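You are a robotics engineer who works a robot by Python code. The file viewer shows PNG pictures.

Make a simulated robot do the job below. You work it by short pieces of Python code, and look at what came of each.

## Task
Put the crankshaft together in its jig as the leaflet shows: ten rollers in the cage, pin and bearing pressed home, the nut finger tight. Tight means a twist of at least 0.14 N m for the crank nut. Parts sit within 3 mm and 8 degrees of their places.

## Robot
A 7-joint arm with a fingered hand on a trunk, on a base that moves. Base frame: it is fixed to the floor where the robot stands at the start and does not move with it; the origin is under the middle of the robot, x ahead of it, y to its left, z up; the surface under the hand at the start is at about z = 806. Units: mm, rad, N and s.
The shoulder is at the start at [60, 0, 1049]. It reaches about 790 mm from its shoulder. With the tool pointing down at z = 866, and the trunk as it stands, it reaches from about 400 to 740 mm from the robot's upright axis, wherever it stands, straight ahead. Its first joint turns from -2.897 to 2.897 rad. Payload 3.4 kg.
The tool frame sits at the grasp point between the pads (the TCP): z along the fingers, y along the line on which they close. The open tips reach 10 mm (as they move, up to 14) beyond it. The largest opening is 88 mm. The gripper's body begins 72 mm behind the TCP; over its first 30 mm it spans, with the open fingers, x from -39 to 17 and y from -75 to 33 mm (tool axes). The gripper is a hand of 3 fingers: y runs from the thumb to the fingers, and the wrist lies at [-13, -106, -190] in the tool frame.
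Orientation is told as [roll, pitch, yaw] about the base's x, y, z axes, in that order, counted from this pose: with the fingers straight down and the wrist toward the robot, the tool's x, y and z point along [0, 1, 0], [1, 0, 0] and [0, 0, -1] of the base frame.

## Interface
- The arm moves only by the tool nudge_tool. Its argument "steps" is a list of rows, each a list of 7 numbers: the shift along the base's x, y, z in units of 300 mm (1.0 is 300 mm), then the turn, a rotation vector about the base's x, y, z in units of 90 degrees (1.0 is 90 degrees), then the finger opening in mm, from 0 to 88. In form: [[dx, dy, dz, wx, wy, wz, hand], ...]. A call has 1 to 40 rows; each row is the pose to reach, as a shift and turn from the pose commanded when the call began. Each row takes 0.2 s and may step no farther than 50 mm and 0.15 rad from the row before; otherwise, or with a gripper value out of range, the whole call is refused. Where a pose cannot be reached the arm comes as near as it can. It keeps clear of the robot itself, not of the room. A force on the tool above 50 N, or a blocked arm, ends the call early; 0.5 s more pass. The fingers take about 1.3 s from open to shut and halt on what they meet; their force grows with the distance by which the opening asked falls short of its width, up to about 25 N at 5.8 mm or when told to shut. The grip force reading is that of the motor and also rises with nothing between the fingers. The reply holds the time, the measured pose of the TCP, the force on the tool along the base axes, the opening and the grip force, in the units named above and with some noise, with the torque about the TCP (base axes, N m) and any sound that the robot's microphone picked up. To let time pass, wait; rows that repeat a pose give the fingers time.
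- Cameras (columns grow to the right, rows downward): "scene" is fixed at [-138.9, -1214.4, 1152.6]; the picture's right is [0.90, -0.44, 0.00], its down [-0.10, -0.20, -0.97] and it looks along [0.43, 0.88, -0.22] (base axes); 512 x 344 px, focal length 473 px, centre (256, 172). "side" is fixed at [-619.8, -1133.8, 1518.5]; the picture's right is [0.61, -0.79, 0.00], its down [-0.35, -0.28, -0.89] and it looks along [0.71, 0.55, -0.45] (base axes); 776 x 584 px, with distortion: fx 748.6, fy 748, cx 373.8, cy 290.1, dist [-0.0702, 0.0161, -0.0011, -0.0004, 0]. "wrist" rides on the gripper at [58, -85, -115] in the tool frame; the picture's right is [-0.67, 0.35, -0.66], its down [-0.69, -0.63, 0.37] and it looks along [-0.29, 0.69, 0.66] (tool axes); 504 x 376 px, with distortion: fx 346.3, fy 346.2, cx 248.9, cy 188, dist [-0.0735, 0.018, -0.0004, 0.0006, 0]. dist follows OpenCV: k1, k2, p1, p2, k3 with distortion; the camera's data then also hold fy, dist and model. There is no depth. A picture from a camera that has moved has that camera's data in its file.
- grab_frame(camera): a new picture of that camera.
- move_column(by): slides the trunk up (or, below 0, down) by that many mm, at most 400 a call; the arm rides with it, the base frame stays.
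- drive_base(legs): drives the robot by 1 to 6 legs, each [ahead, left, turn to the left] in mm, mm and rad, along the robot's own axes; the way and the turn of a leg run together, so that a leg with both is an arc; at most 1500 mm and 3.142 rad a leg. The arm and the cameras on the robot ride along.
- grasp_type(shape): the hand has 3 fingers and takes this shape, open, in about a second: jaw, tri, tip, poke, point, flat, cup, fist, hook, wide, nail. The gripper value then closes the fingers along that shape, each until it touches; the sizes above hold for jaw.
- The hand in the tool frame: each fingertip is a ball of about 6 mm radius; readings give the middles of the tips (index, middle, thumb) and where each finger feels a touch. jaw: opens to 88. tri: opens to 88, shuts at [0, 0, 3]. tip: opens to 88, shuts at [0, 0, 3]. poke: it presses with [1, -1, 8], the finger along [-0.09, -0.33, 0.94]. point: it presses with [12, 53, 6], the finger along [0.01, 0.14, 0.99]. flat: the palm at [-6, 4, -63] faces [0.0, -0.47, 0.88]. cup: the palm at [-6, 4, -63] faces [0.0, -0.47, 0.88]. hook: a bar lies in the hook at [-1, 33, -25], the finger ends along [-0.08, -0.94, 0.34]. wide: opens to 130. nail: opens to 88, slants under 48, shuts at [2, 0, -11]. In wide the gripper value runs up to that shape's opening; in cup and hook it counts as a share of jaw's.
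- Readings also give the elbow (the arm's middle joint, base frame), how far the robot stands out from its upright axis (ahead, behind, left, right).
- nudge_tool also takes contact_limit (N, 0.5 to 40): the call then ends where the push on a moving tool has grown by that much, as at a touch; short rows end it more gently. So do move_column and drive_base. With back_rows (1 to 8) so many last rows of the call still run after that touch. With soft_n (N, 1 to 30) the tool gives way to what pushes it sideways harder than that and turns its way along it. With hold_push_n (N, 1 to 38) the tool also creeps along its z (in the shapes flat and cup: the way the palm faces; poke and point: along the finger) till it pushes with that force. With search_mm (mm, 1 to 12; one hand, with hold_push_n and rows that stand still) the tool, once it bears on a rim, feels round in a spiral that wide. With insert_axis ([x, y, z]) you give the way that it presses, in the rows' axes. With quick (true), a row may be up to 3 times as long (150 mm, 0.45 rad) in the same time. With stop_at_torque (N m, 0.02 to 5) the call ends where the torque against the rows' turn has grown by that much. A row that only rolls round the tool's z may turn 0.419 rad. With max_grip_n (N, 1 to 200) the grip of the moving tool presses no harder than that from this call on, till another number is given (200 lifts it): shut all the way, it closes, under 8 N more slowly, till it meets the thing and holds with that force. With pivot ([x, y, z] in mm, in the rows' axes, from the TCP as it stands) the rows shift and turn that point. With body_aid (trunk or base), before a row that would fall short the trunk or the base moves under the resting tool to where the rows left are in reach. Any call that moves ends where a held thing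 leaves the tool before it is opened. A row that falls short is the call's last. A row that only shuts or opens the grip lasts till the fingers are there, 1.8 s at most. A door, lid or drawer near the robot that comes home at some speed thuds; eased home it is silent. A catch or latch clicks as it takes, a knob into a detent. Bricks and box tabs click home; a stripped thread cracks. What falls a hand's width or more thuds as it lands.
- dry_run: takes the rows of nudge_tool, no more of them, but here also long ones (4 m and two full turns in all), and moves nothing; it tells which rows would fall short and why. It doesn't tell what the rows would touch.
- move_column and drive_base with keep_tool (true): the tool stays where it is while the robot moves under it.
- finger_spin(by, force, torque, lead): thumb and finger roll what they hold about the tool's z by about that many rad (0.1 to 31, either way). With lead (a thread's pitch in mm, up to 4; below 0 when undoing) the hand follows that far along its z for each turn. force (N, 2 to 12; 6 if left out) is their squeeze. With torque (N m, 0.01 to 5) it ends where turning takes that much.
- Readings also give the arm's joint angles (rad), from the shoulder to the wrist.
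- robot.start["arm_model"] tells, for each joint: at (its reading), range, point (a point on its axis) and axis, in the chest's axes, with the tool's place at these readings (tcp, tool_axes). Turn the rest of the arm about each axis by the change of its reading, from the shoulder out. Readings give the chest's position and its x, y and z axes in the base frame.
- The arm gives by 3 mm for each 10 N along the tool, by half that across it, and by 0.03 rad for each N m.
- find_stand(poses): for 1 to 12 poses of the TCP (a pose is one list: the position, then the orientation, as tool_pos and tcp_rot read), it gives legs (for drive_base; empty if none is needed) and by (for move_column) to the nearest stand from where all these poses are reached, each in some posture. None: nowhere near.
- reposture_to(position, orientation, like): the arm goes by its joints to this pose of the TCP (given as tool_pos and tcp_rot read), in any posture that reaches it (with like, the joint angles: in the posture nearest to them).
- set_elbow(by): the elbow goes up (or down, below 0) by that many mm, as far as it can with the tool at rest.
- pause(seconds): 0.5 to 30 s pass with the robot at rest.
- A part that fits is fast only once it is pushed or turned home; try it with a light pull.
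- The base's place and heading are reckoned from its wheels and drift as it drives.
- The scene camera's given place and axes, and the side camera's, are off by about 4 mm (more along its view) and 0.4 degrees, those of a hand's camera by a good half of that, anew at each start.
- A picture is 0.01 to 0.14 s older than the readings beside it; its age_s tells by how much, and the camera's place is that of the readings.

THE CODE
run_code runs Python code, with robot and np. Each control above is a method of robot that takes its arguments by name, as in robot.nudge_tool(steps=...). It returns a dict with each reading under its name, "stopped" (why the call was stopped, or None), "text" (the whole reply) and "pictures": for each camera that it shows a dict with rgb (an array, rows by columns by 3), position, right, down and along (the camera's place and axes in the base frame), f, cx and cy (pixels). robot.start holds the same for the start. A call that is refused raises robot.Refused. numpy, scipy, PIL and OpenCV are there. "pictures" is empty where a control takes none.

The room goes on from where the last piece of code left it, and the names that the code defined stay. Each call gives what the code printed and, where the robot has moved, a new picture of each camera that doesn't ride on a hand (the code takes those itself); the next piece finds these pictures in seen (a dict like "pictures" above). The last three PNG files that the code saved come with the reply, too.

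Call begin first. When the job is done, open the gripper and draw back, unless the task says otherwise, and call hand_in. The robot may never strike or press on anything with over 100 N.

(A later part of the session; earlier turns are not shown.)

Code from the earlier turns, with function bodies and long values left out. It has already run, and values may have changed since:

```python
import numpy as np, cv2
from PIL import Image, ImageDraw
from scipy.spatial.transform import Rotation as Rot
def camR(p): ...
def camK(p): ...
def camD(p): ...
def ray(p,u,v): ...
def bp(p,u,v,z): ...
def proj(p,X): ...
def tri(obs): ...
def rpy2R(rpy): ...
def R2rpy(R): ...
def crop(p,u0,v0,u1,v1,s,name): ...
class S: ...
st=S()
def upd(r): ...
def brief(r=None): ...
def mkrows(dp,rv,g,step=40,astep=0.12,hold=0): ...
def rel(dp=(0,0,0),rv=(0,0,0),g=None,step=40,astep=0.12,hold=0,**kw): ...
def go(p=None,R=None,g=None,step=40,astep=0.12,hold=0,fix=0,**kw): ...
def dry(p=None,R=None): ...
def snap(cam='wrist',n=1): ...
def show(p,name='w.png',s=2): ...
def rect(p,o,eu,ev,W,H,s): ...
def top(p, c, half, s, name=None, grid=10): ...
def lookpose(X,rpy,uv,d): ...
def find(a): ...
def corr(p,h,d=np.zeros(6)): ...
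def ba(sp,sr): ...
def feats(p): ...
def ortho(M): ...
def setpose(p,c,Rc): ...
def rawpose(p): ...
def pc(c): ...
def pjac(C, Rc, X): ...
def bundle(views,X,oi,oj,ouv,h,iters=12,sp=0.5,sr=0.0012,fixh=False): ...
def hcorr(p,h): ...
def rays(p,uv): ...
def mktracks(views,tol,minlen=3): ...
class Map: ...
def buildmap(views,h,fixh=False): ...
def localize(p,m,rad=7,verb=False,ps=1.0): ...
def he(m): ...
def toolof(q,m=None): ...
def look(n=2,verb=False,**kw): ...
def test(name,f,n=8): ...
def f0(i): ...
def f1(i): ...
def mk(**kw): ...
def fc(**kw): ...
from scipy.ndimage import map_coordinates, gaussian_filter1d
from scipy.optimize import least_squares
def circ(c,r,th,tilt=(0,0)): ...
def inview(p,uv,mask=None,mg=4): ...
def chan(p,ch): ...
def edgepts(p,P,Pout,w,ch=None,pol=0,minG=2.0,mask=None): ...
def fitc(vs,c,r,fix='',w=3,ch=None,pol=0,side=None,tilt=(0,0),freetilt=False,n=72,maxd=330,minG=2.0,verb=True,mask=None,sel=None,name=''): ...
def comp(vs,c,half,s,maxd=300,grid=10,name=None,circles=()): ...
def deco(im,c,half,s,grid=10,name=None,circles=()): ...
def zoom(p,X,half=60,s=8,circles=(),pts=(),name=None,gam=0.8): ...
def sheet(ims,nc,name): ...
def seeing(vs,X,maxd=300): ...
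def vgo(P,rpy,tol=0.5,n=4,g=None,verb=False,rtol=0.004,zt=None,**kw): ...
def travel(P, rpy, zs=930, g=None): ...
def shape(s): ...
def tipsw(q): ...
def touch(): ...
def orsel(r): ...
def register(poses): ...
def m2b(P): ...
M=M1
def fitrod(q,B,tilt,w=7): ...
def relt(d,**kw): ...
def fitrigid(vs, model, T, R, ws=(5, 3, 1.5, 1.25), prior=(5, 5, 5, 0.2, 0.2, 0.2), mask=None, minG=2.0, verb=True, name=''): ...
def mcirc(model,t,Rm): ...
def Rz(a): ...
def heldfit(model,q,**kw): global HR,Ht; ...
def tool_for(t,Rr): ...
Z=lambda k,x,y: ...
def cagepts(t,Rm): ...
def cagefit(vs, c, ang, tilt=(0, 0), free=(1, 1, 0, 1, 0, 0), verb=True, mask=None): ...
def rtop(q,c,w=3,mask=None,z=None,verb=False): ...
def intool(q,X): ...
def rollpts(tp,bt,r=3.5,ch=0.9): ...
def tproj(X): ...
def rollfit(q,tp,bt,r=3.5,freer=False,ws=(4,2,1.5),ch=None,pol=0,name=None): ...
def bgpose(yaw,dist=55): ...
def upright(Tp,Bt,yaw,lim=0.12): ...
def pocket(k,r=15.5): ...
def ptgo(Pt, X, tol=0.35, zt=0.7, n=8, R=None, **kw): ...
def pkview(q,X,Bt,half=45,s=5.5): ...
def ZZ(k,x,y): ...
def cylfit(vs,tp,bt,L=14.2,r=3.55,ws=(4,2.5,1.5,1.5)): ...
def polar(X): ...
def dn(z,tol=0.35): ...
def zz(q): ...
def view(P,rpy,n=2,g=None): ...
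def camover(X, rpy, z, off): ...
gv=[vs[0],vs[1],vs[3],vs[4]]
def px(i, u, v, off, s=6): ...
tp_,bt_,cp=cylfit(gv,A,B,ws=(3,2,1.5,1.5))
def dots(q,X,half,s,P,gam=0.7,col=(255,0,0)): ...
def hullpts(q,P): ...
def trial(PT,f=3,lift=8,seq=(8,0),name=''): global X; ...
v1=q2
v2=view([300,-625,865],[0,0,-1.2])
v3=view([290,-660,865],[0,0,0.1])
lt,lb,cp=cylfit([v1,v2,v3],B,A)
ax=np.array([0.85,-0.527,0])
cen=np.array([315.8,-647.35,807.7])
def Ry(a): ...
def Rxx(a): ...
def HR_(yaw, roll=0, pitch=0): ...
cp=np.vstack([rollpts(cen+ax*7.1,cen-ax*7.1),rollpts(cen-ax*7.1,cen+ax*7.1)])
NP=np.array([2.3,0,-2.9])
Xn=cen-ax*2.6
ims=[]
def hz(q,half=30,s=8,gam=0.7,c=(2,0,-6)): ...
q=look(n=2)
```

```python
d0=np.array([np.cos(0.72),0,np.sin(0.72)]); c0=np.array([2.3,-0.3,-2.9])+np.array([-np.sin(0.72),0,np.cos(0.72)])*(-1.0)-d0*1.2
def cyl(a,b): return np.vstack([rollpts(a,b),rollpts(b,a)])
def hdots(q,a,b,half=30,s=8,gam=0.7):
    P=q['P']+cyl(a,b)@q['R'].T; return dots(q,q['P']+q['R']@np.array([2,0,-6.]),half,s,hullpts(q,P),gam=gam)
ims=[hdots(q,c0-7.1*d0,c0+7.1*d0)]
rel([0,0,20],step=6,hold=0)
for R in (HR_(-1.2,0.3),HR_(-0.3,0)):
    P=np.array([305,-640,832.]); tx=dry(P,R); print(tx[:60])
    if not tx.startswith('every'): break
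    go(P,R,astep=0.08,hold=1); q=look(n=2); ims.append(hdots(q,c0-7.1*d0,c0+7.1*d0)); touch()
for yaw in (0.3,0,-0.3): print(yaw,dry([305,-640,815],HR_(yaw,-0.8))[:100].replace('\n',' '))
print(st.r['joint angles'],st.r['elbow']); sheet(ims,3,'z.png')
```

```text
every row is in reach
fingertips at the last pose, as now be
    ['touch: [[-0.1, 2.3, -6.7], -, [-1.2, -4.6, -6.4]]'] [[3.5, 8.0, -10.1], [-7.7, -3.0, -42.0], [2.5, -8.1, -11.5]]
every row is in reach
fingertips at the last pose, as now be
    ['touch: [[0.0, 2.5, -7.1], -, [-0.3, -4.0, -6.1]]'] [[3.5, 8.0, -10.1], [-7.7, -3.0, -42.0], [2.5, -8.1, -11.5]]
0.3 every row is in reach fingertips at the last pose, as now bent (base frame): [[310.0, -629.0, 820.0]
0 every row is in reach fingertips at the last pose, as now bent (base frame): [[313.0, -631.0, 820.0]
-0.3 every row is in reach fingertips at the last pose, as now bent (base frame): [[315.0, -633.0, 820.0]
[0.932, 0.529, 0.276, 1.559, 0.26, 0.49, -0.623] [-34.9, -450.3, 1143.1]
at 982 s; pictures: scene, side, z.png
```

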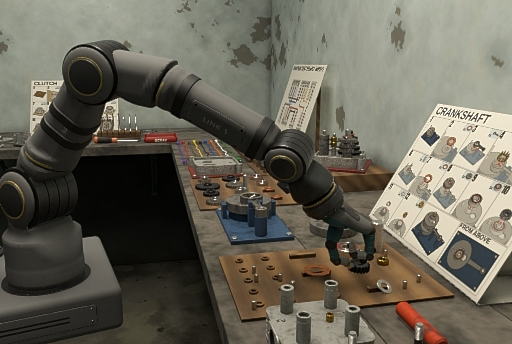

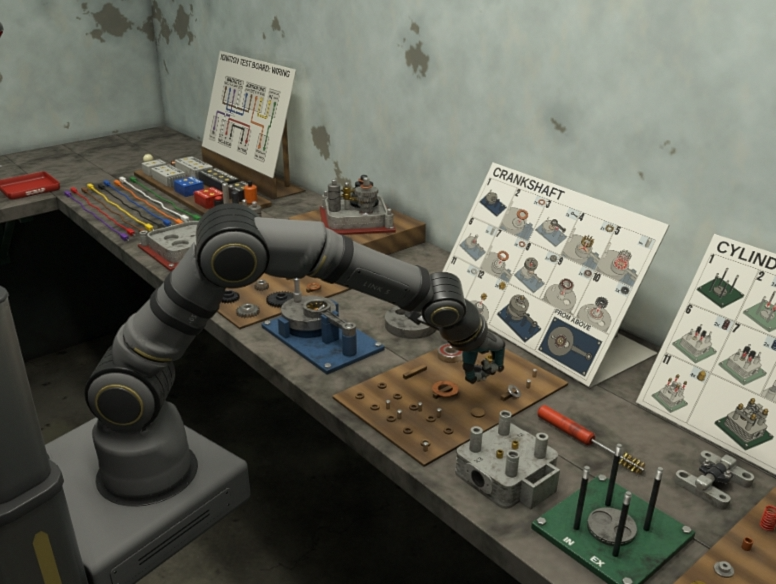

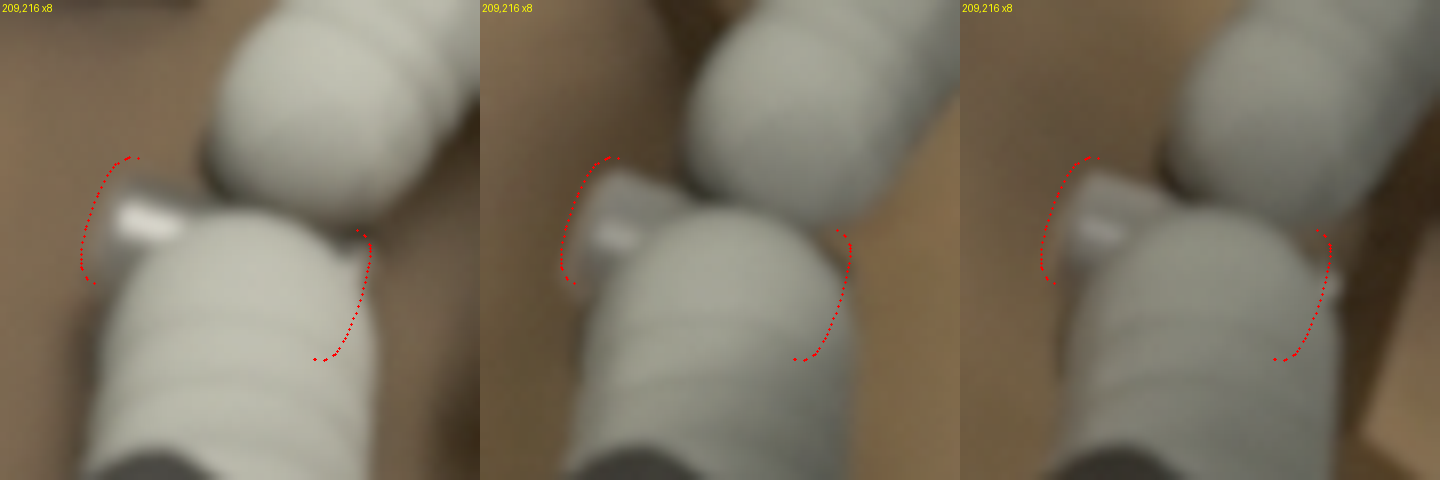

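```python
R=HR_(-0.3,-0.87); P=np.array([305,-640,817.])
tx=dry(P+[0,0,8],R); print(tx[:50]); assert tx.startswith('every')
go(P+[0,0,8],R,astep=0.11,hold=0,contact_limit=None) if False else go(P+[0,0,8],R,astep=0.11,hold=0)
q=look(n=1); ims=[hz(q)]; print(q['P'],st.p,q['n'])
rel([0,0,-(st.p[2]-813)],step=6,contact_limit=3); rel([0,0,-7],step=1,contact_limit=1.0); brief(); q=look(n=1); ims.append(hz(q)); print(q['P']); touch()
sheet(ims,2,'z.png'); show(q)
```

```text
every row is in reach
fingertips at the last pose,
[ 308.226 -639.366  825.392] [ 306.6 -639.7  825.9] 29
t 987.1 pos [305.5, -639.6, 808.7] rot [-0.876, -0.002, -0.301] F [-0.2, 0.3, 0.0] T [0.03, 0.06, 0.02] gap 0.0 gf 1.8 stop: stopped in row 6: the held thing left the tool; the commanded pose is now the measured one
    joints allow a turn about the tool's z of: [2.094, -1.92] | stopped in row 6: the held thing left the tool; the commanded pose is now the measured one
[ 307.381 -638.983  808.542]
    [] [[2.8, 4.4, -10.1], [-7.0, -3.5, -42.1], [2.3, -6.2, -11.4]]
at 987 s; pictures: scene, side, z.png, w.png
```

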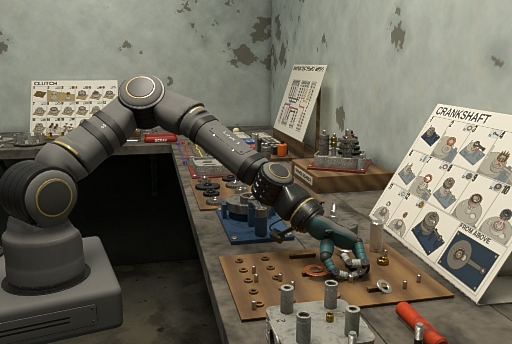

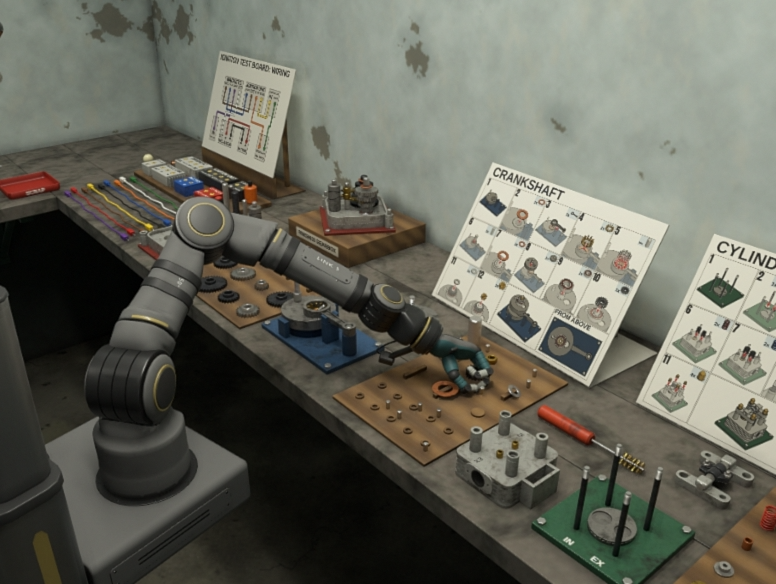

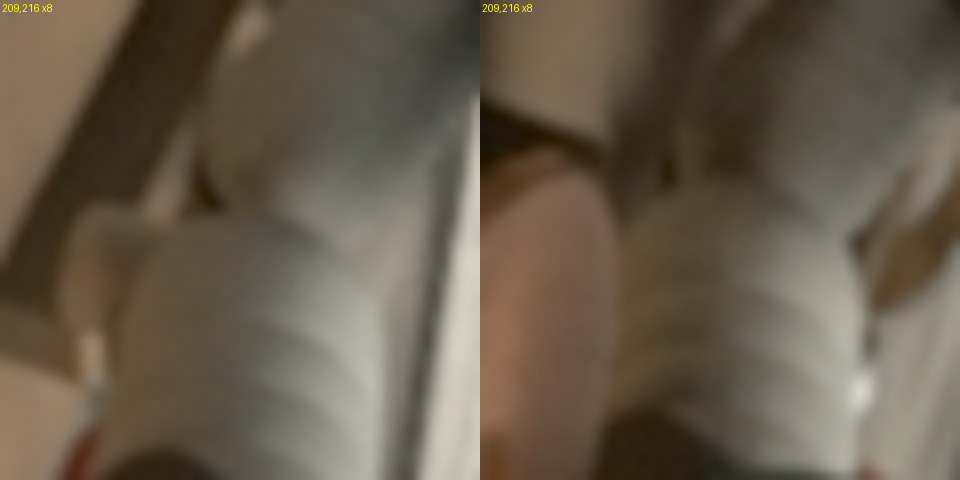

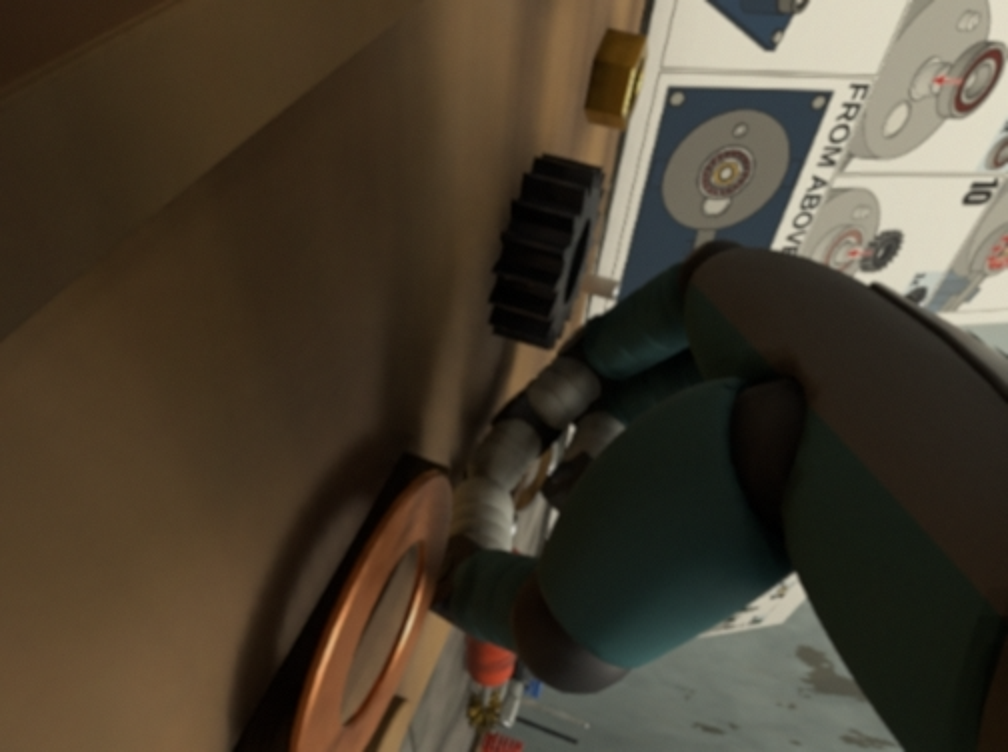

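```python
rel(-st.R[:,2]*15,step=3); rel([0,0,25],step=8,g=20); go([295,-630,860],HR_(-0.3,0),hold=1,astep=0.09); q=look(n=2); show(q); zoom(q,[305,-645,810],50,8,name='z.png')
```

```text
at 993 s; pictures: scene, side, w.png, z.png
```

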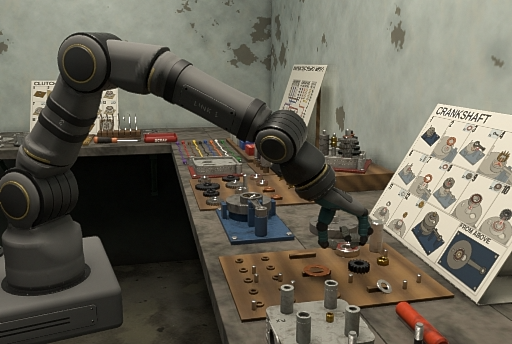

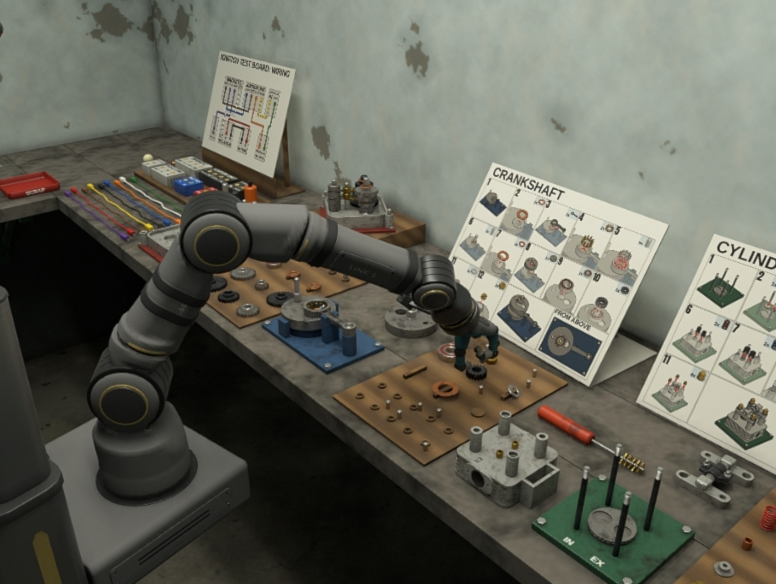

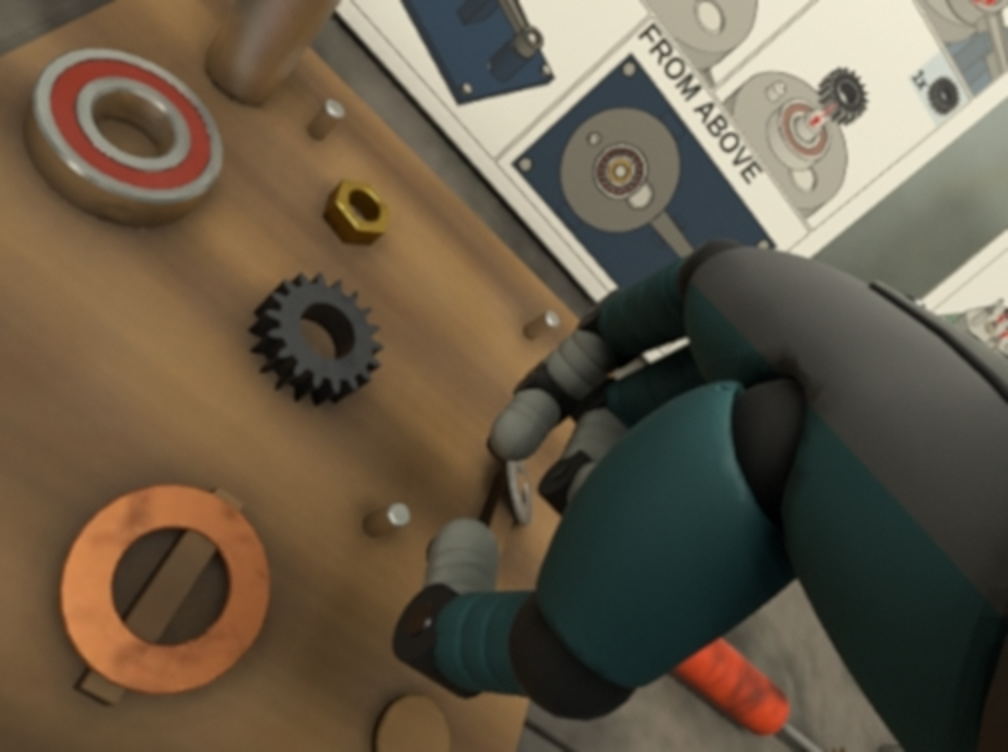

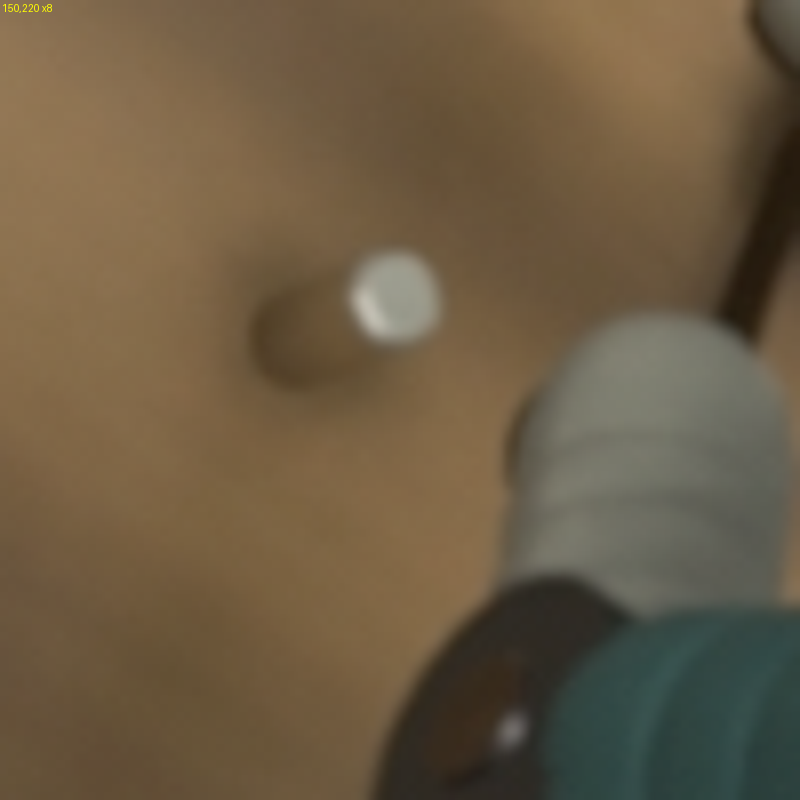

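```python
X=bp(q,150+397/8,220+297/8,818.4); X=rtop(q,X,w=3,z=818.4,verb=True)
shape('tip'); rel(g=16,hold=2)
def pickstand(X,R,d=2.8,f=1.5,y0=-0.3,x0=0.2,seq=(9,6,3),verb=True):
    X=np.array(X,float); PN=np.array([x0,y0,4.1])
    for z in (25,10):
        q,e,s=ptgo(PN,X+[0,0,z-d],tol=0.8,n=3); q=look(n=2); c=rtop(q,X,w=4,z=818.4)
        if st.fit[0]>=22 and st.fit[1]<0.5: X=c
        if verb: print('  top',c.round(2),st.fit)
    q,e,s=ptgo(PN,X+[0,0,3-d],tol=0.5,n=2); q,e,s=ptgo(PN,X-[0,0,d],tol=0.3,zt=0.3,n=12)
    q=look(n=2); c=rtop(q,X,w=3,z=818.4); T0=intool(q,c); B0=intool(q,c-[0,0,14.2]); print('  err',e.round(2),'top in tool',T0.round(2),'foot',B0.round(2),st.fit)
    ims=[hz(q,c=(2,0,6))]
    for g in seq:
        rel(g=g,hold=2,max_grip_n=f); q=look(n=2); ims.append(hz(q,c=(2,0,6)))
        if verb: print('  ',g,st.r['finger_gap'],st.r['grip_force'],st.r.get('touch'),q['tips'][0],q['tips'][2])
        if st.r['grip_force']>0.7*f and st.r.get('touch') is not None and g<7: break
    return T0,B0,ims
Rv=HR_(-0.5,-0.3); go(X+[0,0,35],Rv,hold=1)
T0,B0,ims=pickstand(X,Rv); touch()
sheet(ims,4,'z.png')
```

```text
top c [ 307.81 -637.75  818.4 ] r 3.0  views 1 n 32 med 0.26
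  top [ 307.77 -637.62  818.4 ] (32, np.float64(0.23406420302871908))
  top [ 307.76 -637.63  818.4 ] (32, np.float64(0.3696873494709144))
  err [-0.14 -0.02 -0.17] top in tool [-0.64 -0.17  1.57] foot [ 3.52 -0.07 15.14] (32, np.float64(0.3275286063364542))
   9 10.1 0.1 None [0.3, 10.0, 2.7] [0.3, -11.2, 1.3]
   6 7.4 0.0 None [1.3, 9.6, 3.3] [1.0, -10.4, 1.8]
   3 5.7 2.2 [[-0.5, 3.3, 3.1], None, [-0.6, -4.1, 3.1]] [0.7, 8.2, 2.5] [-0.4, -9.3, 1.7]
    ['touch: [[-0.5, 3.3, 3.1], -, [-0.6, -4.1, 3.1]]'] [[0.7, 8.2, 2.5], [-8.7, -3.0, -41.8], [-0.4, -9.3, 1.7]]
at 1005 s; pictures: scene, side, z.png
```

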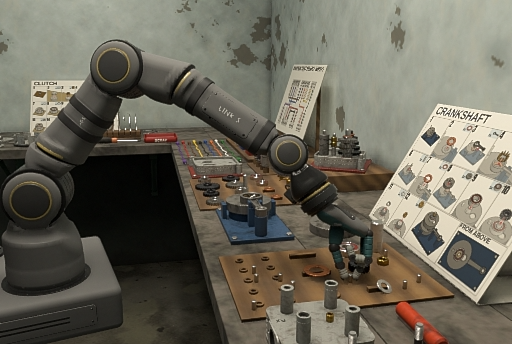

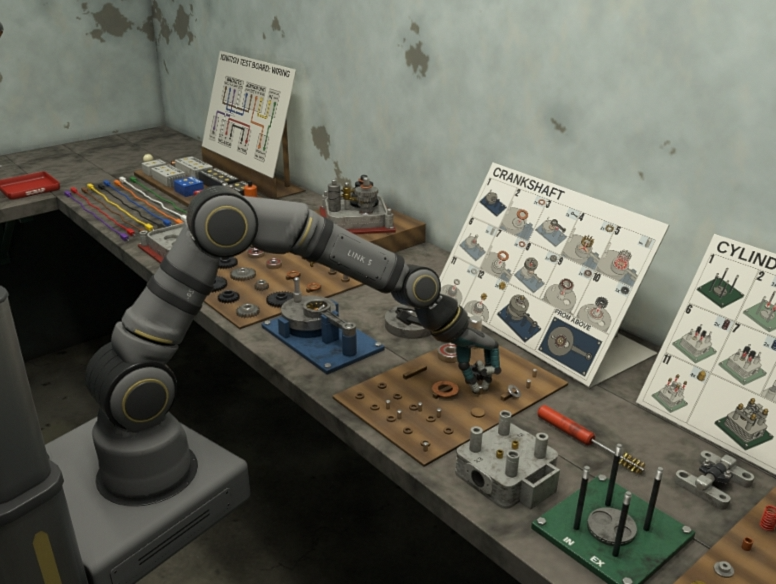

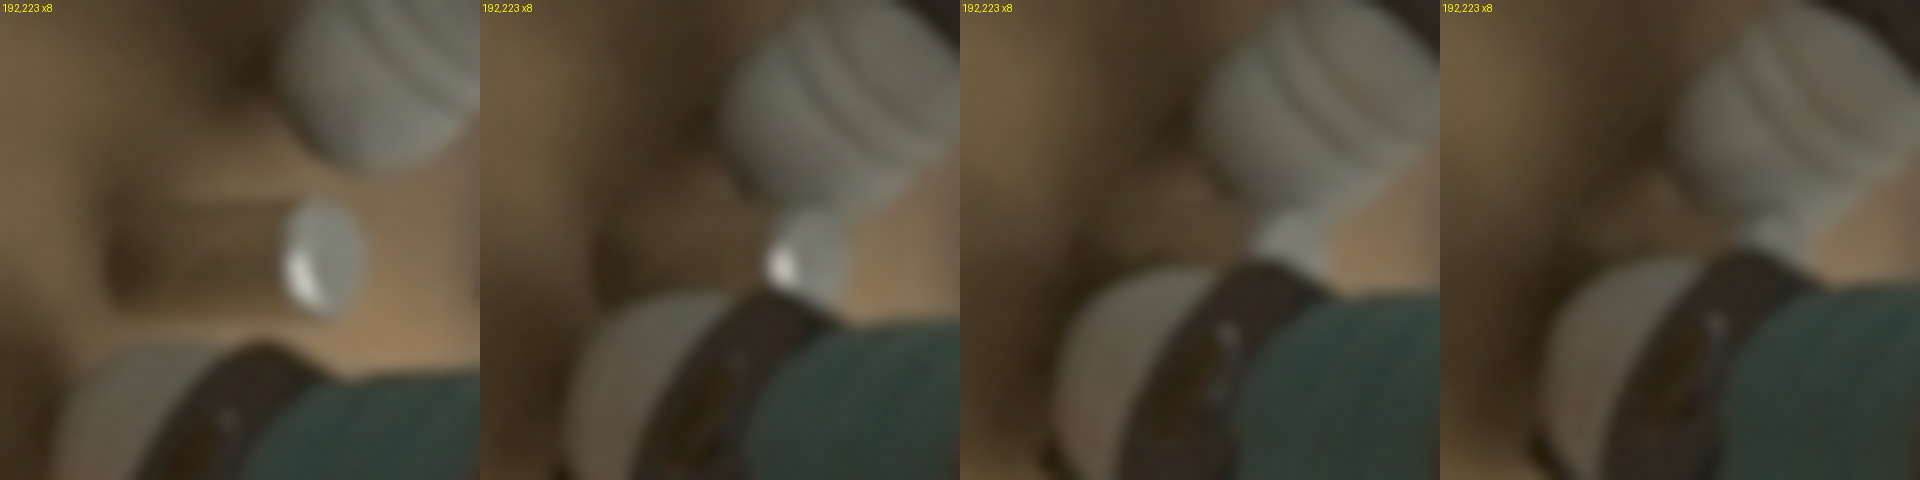

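```python
rel([0,0,10],step=3,hold=1); touch()
def bgat(B,R,dist,v=(3.5,0,14)):
    v=np.array(v,float); t,_=he(M); d=R@(v-t); d/=np.linalg.norm(d); return np.array(B,float)-dist*d-R@v
ims=[hz(look(n=3),22,10,0.6,(3,0,9))]
P=bgat([377,-534,816],Rv,75); print(P)
travel(P+[0,0,0],Rv,zs=860)
for i in range(3):
    q=look(n=4); ims.append(hz(q,22,10,0.6,(3,0,9))); print(st.r['clock'],st.r['finger_gap'],st.r['grip_force'],st.r.get('touch')); upd(robot.pause(seconds=8))
sheet(ims,4,'z.png'); show(q)
```

```text
['touch: [[-0.4, 2.5, 3.5], -, [0.1, -2.9, 3.3]]'] [[0.7, 8.2, 2.5], [-8.7, -3.0, -41.8], [0.1, -7.8, 2.7]]
[ 363.413 -478.004  879.111]
1010.0 5.4 2.1 [[-0.2, 3.3, 3.1], None, [-1.1, -4.5, 3.2]]
1018.0 5.4 1.7 [[0.2, 3.2, 2.9], None, [-1.5, -3.9, 2.9]]
1026.0 5.4 1.2 [[0.2, 3.5, 2.7], None, [-0.9, -3.8, 3.3]]
at 1034 s; pictures: scene, side, z.png, w.png
```

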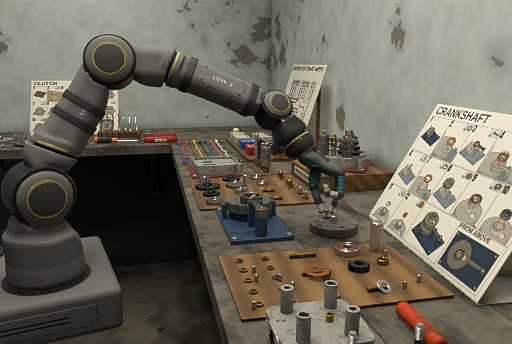

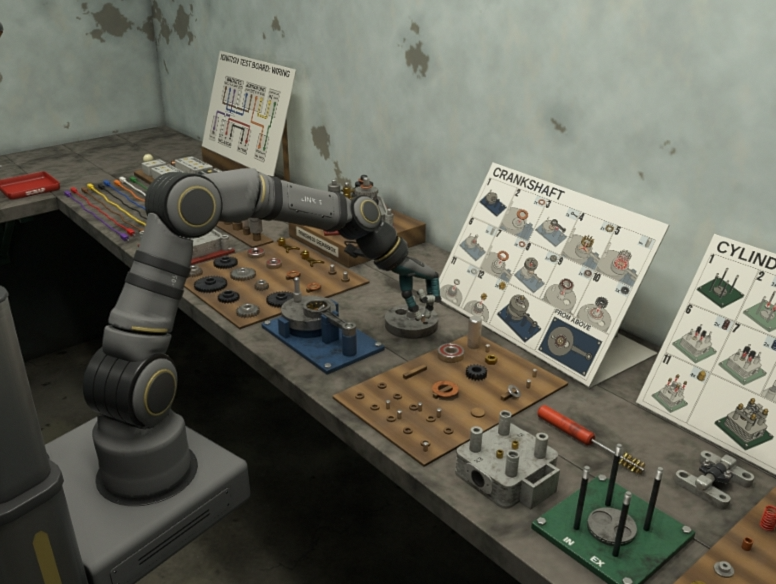

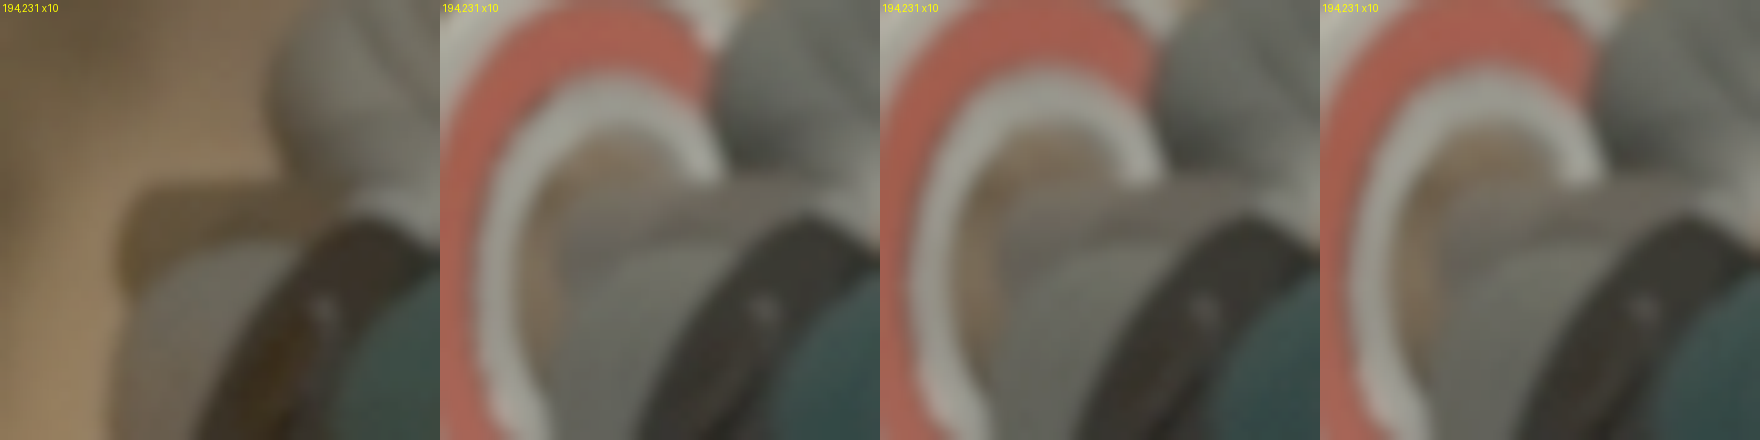

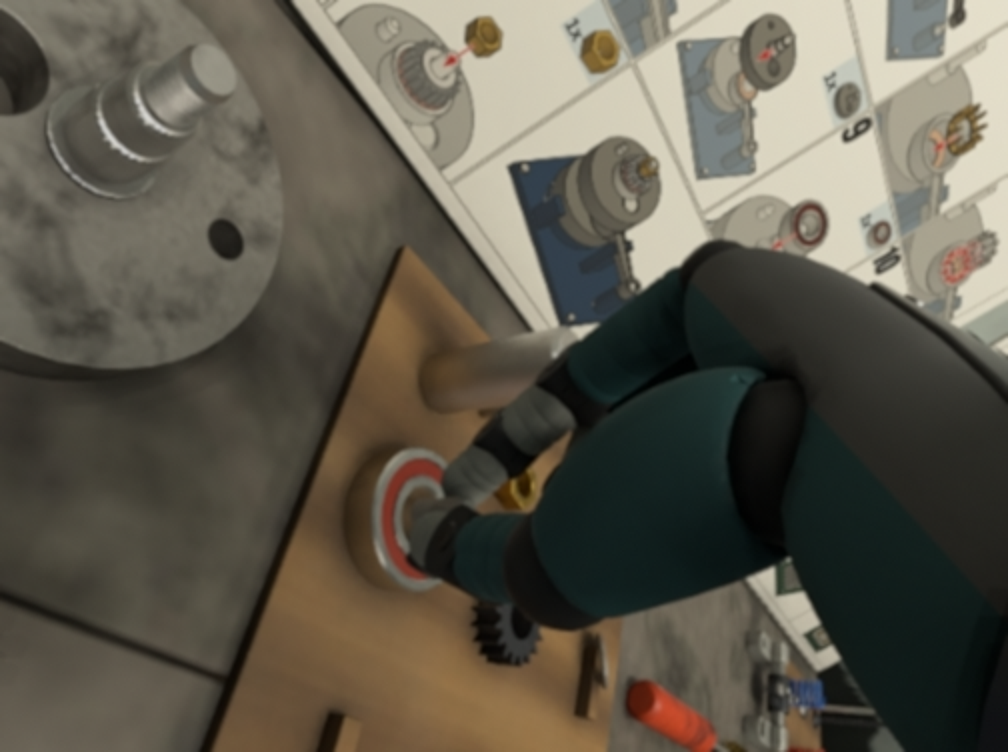

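```python
code='''
def footfit(q,T,B,ws=(3.5,2,1.5),r=3.5,TH=(0.1,-8.8,4.1),mr=17.6,prior=(0.12,0.5)):
    T=np.array(T,float); B=np.array(B,float); a=(B-T)/np.linalg.norm(B-T); ex=np.cross([0,1,0.],a); ex/=np.linalg.norm(ex); ey=np.cross(a,ex); x=np.zeros(5)
    def ends(x): return T+x[2]*ex+x[3]*ey+x[4]*a, B+x[0]*ex+x[1]*ey+x[4]*a
    def pts(x): t,b=ends(x); return rollpts(t,b,r)
    I=(q['rgb']/255.)**2.2; th0=tproj(TH)[0]
    for w in ws:
        uv=tproj(pts(x)); h=cv2.convexHull(uv.astype(np.float32),returnPoints=False)[:,0]; A=[];cen=uv.mean(0)
        for i,j in zip(h,np.roll(h,-1)):
            d=uv[j]-uv[i]; l=np.linalg.norm(d); n=np.array([d[1],-d[0]])/max(l,1e-6); n*=np.sign(n@(uv[i]-cen)); k=int(np.ceil(l/0.8)); A+=[(i,j,(m+.5)/k,n,l/k) for m in range(k)]
        i=np.array([a_[0] for a_ in A]); j=np.array([a_[1] for a_ in A]); f=np.array([a_[2] for a_ in A])[:,None]; n=np.array([a_[3] for a_ in A]); wt=np.sqrt([a_[4] for a_ in A]); P=uv[i]*(1-f)+uv[j]*f
        ok=(np.linalg.norm(P-th0,axis=1)>mr)&(P[:,0]<tproj(T)[0,0]-11)
        t=np.arange(-w-1,w+1.01,0.25); Q=P[:,None]+t[None,:,None]*n[:,None]
        Sv=np.stack([map_coordinates(I[...,k],[Q[...,1],Q[...,0]],order=3) for k in range(3)],2); G=gaussian_filter1d(Sv,2.4,axis=1,order=1,mode='nearest')*4
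        g=np.linalg.norm(G,axis=2)/Sv.mean((1,2))[:,None]; k=np.argmax(g[:,4:-4],1)+4; aa=np.arange(len(k)); g0,g1,g2=g[aa,k-1],g[aa,k],g[aa,k+1]; ok&=(g1>=g0)&(g1>=g2)&(g1>0.08)
        E=P+(t[k]+0.125*(g0-g2)/np.minimum(g0-2*g1+g2,-1e-9))[:,None]*n
        def res(x):
            uv=tproj(pts(x)); return np.r_[((((uv[i]*(1-f)+uv[j]*f)-E)*n).sum(1)*wt)[ok],x[:2]*prior[0],x[2:4]*prior[1],x[4]*3]
        o=least_squares(res,x,loss='cauchy',f_scale=0.3); x=o.x
    med=np.median(np.abs(o.fun[:-5])) if ok.any() else 9
    u0,v0=192,228; im=Image.fromarray((255*(q['rgb'][v0:v0+44,u0:u0+48]/255.)**0.6).astype(np.uint8)).resize((480,440),Image.BICUBIC); dr=ImageDraw.Draw(im); uv=tproj(pts(x))
    for p_ in (uv[i]*(1-f)+uv[j]*f)[ok][::2]: a_,b_=(p_+.5-[u0,v0])*10; dr.ellipse([a_-1,b_-1,a_+1,b_+1],fill=(255,0,0))
    t,b=ends(x); return dict(T=t,B=b,n=int(ok.sum()),med=med,im=im,con=float(np.median(g1[ok])) if ok.any() else 0)
'''
open('h10.py','w').write(code); exec(code)
ims=[]; FF=[]
for B,dist in (([300,-560,804],90),([330,-520,804],100),([267.3,-376,832],70),([318,-350,808],105)):
    P=bgat(B,Rv,dist); print(P.round(0)); travel(P,Rv,zs=895 if B[1]>-450 else 880); q=look(n=4); f=footfit(q,T0,B0); FF.append(f); ims.append(f['im']); print(f['T'].round(2),f['B'].round(2),f['n'],round(f['med'],2),round(f['con'],2))
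sheet(ims,4,'z.png')
```

```text
[ 284. -493.  877.]
[-1.13 -0.44  1.71] [ 2.41  0.5  15.47] 42 0.03 0.69
[ 312. -446.  883.]
[-1.28 -0.4   1.76] [ 2.46  0.47 15.46] 44 0.02 0.92
[ 255. -324.  892.]
[-1.12 -0.1   1.7 ] [ 2.35  0.39 15.49] 42 0.04 1.03
[ 299. -272.  891.]
[-1.21 -0.07  1.73] [ 2.27  0.47 15.51] 40 0.06 0.78
at 1043 s; pictures: scene, side, z.png
```

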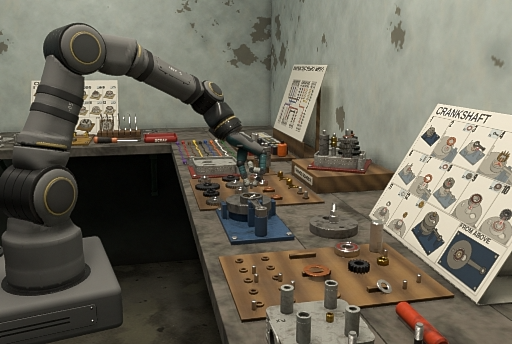

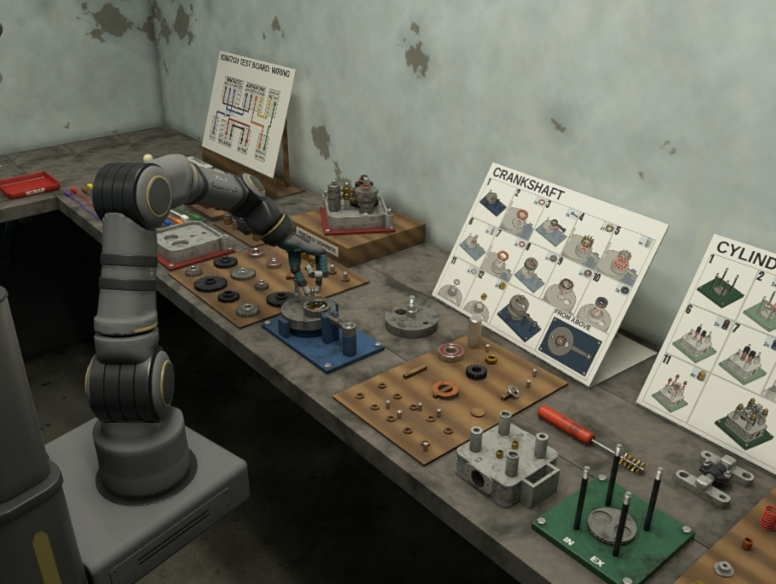

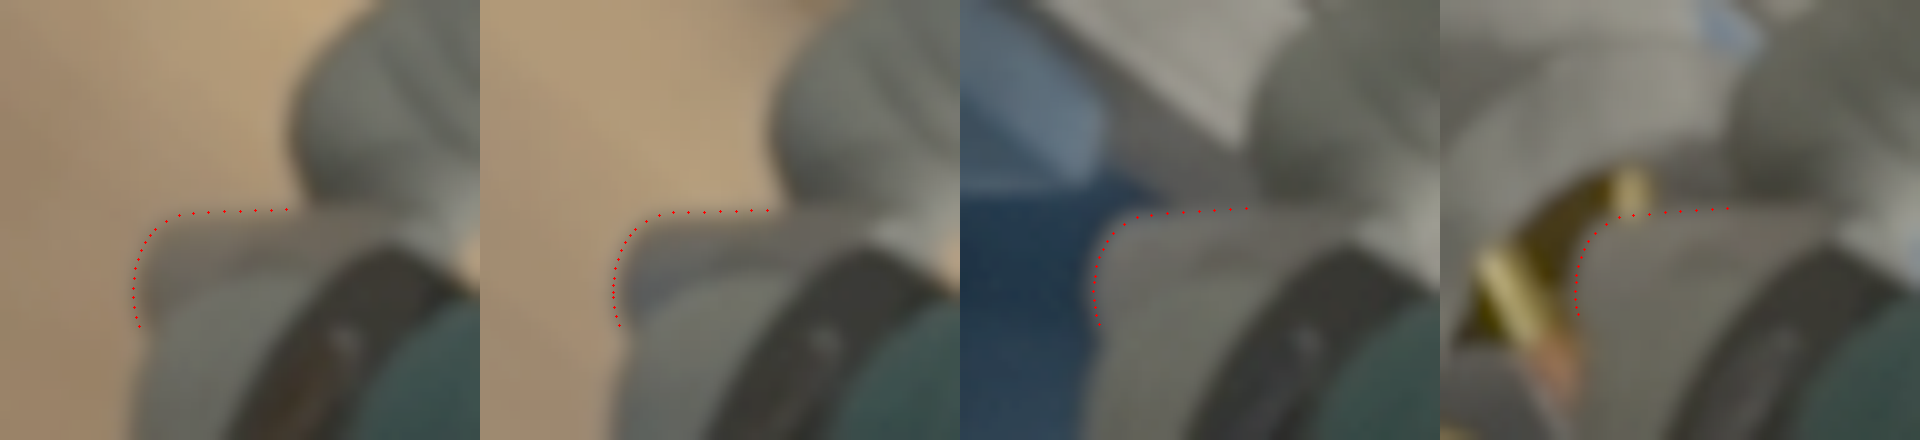

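```python
def upr(T,B,R):
    a=R@(B-T); a/=np.linalg.norm(a); v=np.cross(a,[0,0,-1.]); return Rot.from_rotvec(v).as_matrix()@R
def setdown(f,Xf,R,gap=0.25):
    B=f['B']; Xf=np.array([Xf[0],Xf[1],804.2])
    travel(Xf-R@B+[0,0,12],R,zs=860 if st.p[1]<-450 else 895)
    for z in (4,1.5): q,e,s=ptgo(B,Xf+[0,0,z],tol=2,zt=0.5,n=4)
    for i in range(6):
        dz=(q['P']+q['R']@B)[2]-804.2
        if dz<gap+0.3: break
        rel([0,0,-max(0.2,(dz-gap)*0.6)],hold=1); q=look(n=1)
    q0=look(n=3); pred=q0['P']+q0['R']@B; f2=footfit(q0,f['T'],B)
    for g in (8,16): rel(g=g,hold=2)
    q=look(n=2); c=rtop(q,pred,w=6,z=818.4); c=rtop(q,c,w=3,z=818.4); ft=st.fit
    print('pred',pred.round(2),'landed',c.round(2),'diff in tool',(q0['R'].T@((c-pred)*[1,1,0])).round(2),ft,'fit at release',f2['B'].round(2),f2['n'])
    return c,ft
def measure(T0,B0,R):
    P=bgat([330,-520,804],R,100); travel(P,R,zs=865); q=look(n=4); f=footfit(q,T0,B0); print('in hand',f['T'].round(2),f['B'].round(2),f['n'],round(f['med'],2),round(f['con'],2)); return f
rel([0,0,15]); f=measure(T0,B0,Rv); ims=[f['im']]
for i in range(3):
    X,ft=setdown(f,[307,-640],upr(f['T'],f['B'],Rv))
    if ft[0]<22 or i==2: break
    rel([0,0,12],step=4); go(X+[0,0,22],Rv,hold=1)
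    T0,B0,_=pickstand(X,Rv,verb=False); rel([0,0,10],step=3); f=measure(T0,B0,Rv); ims.append(f['im'])
sheet(ims,3,'z.png')
```

```text
in hand [-1.31 -0.41  1.77] [ 2.41  0.43 15.47] 44 0.02 0.96
pred [ 307.78 -639.43  803.8 ] landed [ 307.51 -638.98  818.4 ] diff in tool [ 0.26 -0.45 -0.04] (32, np.float64(0.23179530588315556)) fit at release [ 2.31  0.32 15.51] 36
  err [-0.08 -0.79  0.8 ] top in tool [-1.54  0.39  0.98] foot [ 2.61  0.45 14.56] (32, np.float64(0.2999215433236596))
in hand [-1.88  0.28  1.08] [ 1.3   0.88 14.96] 34 0.03 0.95
pred [ 306.38 -637.55  804.35] landed [ 306.06 -637.98  818.4 ] diff in tool [-0.52 -0.08  0.12] (32, np.float64(0.2034075496729712)) fit at release [ 3.24 -0.84 14.59] 41
  err [-0.13  0.07 -0.07] top in tool [-1.1  -0.36  1.61] foot [ 3.03 -0.36 15.2 ] (32, np.float64(0.2778023746366709))
in hand [-0.9   1.53  1.55] [ 2.97  1.45 15.21] 45 0.02 0.95
pred [ 307.25 -639.96  803.61] landed [ 306.9  -638.71  818.4 ] diff in tool [ 0.89 -0.91 -0.26] (32, np.float64(0.23923815921259672)) fit at release [ 3.25  1.16 15.13] 42
at 1118 s; pictures: scene, side, z.png
```

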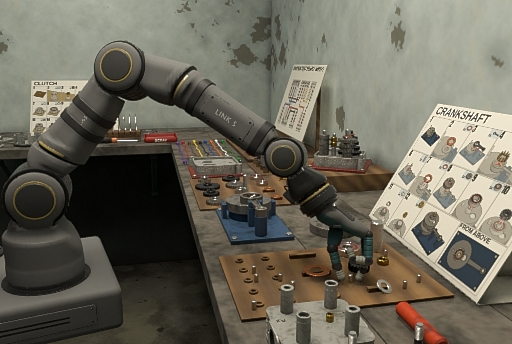

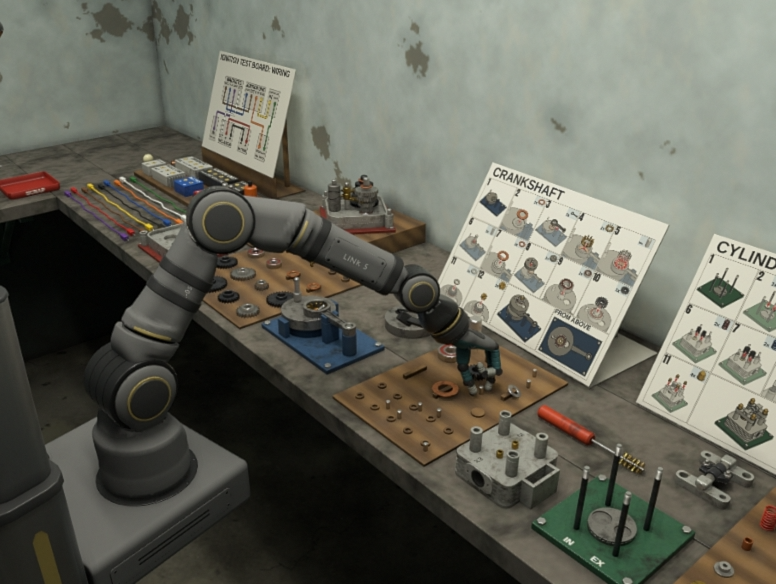

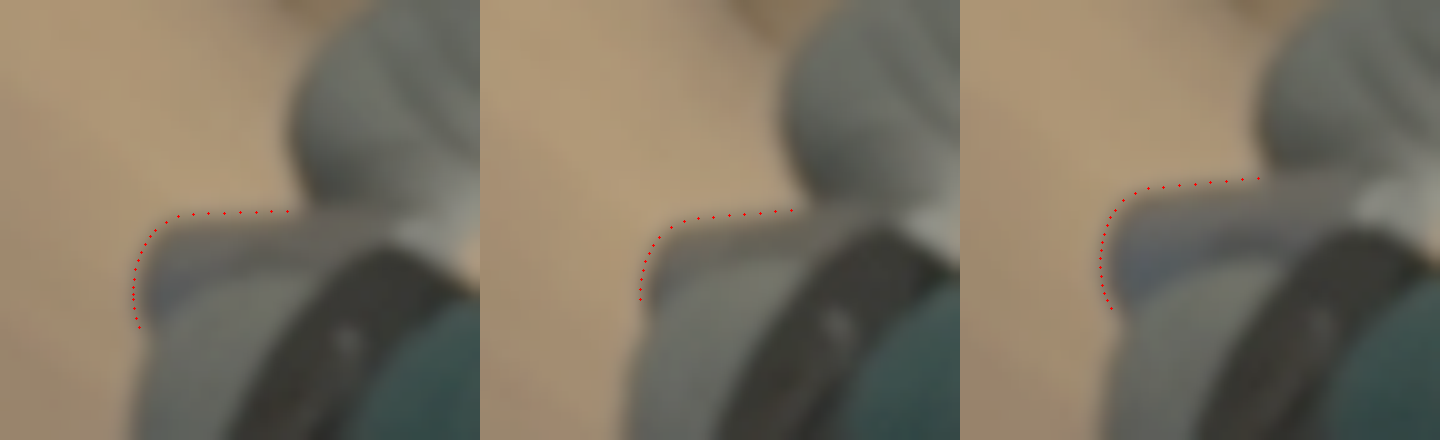

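```python
code='''
def cylL(vs,tp,bt,L=13.8,r=3.5,ch=0.8,ws=(3,2,1.5,1.5),free=(1,1,1),excl=None,verb=True):
    c0=(np.array(tp)+bt)/2; a0=np.array(tp)-bt; a0=a0/np.linalg.norm(a0); e1=np.cross(a0,[0.3,1,0.1]); e1/=np.linalg.norm(e1); e2=np.cross(a0,e1); th=np.linspace(0,2*np.pi,40,endpoint=False); C=np.cos(th)[:,None]*e1+np.sin(th)[:,None]*e2
    def pts(x):
        L_,r_,c_=L+x[5],r+x[6],ch+x[7]
        P=np.concatenate([a0*sg*(L_/2-c_+c_*np.sin(a))+(r_-c_+c_*np.cos(a))*C for sg in (1,-1) for a in np.linspace(0,np.pi/2,4)])
        return c0+x[:3]+Rot.from_rotvec((x[3]*e1+x[4]*e2)*0.15).apply(P)
    x=np.zeros(8); pr=np.r_[[0.02]*5,[0.05 if f else 100 for f in free]]
    for w in ws:
        ob=[]
        for q in vs:
            uv=proj(q,pts(x)); h=cv2.convexHull(uv.astype(np.float32),returnPoints=False)[:,0]; A=[];cen=uv.mean(0); I=(q['rgb']/255.)**2.2
            for i,j in zip(h,np.roll(h,-1)):
                d=uv[j]-uv[i]; l=np.linalg.norm(d); n=np.array([d[1],-d[0]])/max(l,1e-6); n*=np.sign(n@(uv[i]-cen)); k=int(np.ceil(l)); A+=[(i,j,(m+.5)/k,n,l/k) for m in range(k)]
            i=np.array([a[0] for a in A]); j=np.array([a[1] for a in A]); f=np.array([a[2] for a in A])[:,None]; n=np.array([a[3] for a in A]); wt=np.sqrt([a[4] for a in A]); P=uv[i]*(1-f)+uv[j]*f
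            t=np.arange(-w-1,w+1.01,0.25); Q=P[:,None]+t[None,:,None]*n[:,None]
            Sv=np.stack([map_coordinates(I[...,k],[Q[...,1],Q[...,0]],order=1) for k in range(3)],2); g=np.linalg.norm(gaussian_filter1d(Sv,2.4,axis=1,order=1,mode='nearest')*4,axis=2)/Sv.mean((1,2))[:,None]
            k=np.argmax(g[:,4:-4],1)+4; a=np.arange(len(k)); g0,g1,g2=g[a,k-1],g[a,k],g[a,k+1]; ok=(g1>=g0)&(g1>=g2)&(g1>0.15)
            if excl: ok&=excl(q,P)
            ob.append((q,i[ok],j[ok],f[ok],n[ok],wt[ok],(P+(t[k]+0.125*(g0-g2)/np.minimum(g0-2*g1+g2,-1e-9))[:,None]*n)[ok]))
        def res(x):
            X=pts(x); o=[]
            for q,i,j,f,n,wt,E in ob: uv=proj(q,X); o.append((((uv[i]*(1-f)+uv[j]*f)-E)*n).sum(1)*wt)
            return np.concatenate(o+[x*pr])
        o=least_squares(res,x,loss='cauchy',f_scale=0.3); x=o.x
    a=Rot.from_rotvec((x[3]*e1+x[4]*e2)*0.15).apply(a0); c=c0+x[:3]; L_=L+x[5]
    if verb: print('cyl centre',c.round(2),'axis',a.round(3),'tilt',np.degrees(np.arccos(a[2])).round(1),'L,r,ch',(x[5:]+[L,r,ch]).round(2),'n',len(o.fun),'med',np.median(np.abs(o.fun)).round(2))
    return c+a*L_/2,c-a*L_/2,pts(x)
'''
open('h11.py','w').write(code); exec(code)
t1,b1,cp1=cylL(gv,tp_,bt_,free=(1,1,0)); cylL([v1,v2,v3],lt,lb,free=(1,1,0))
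# standing roller seen from three sides
rel([0,0,14],step=4); sv=[]
for R in (HR_(-0.5,-0.5),HR_(0.1,-0.5),HR_(-1.2,-0.5),HR_(-0.5,0.2)):
    q=view(X+[0,0,22]-R@[8,0,0],R,n=4,g=40)
    if q: sv.append(q)
t2,b2,cp2=cylL(sv,X,X-[0,0,13.8],free=(1,1,0)); print(t2,b2)
sheet([dots(q,X-[0,0,7],25,9,hullpts(q,cp2)) for q in sv]+[dots(q,(t1+b1)/2,25,9,hullpts(q,cp1)) for q in gv],4,'z.png')
```

```text
cyl centre [ 286.04 -305.87  865.57] axis [ 0.707 -0.447  0.548] tilt 56.8 L,r,ch [13.31  3.45  0.8 ] n 349 med 0.21
cyl centre [ 314.93 -646.88  808.96] axis [ 0.854 -0.501  0.138] tilt 82.1 L,r,ch [14.86  2.6   0.8 ] n 272 med 0.16
cyl centre [ 307.08 -638.57  811.46] axis [-0.008  0.002  1.   ] tilt 0.5 L,r,ch [14.27  3.56  0.8 ] n 404 med 0.22
[ 307.021 -638.555  818.591] [ 307.137 -638.582  804.323]
at 1129 s; pictures: scene, side, z.png
```

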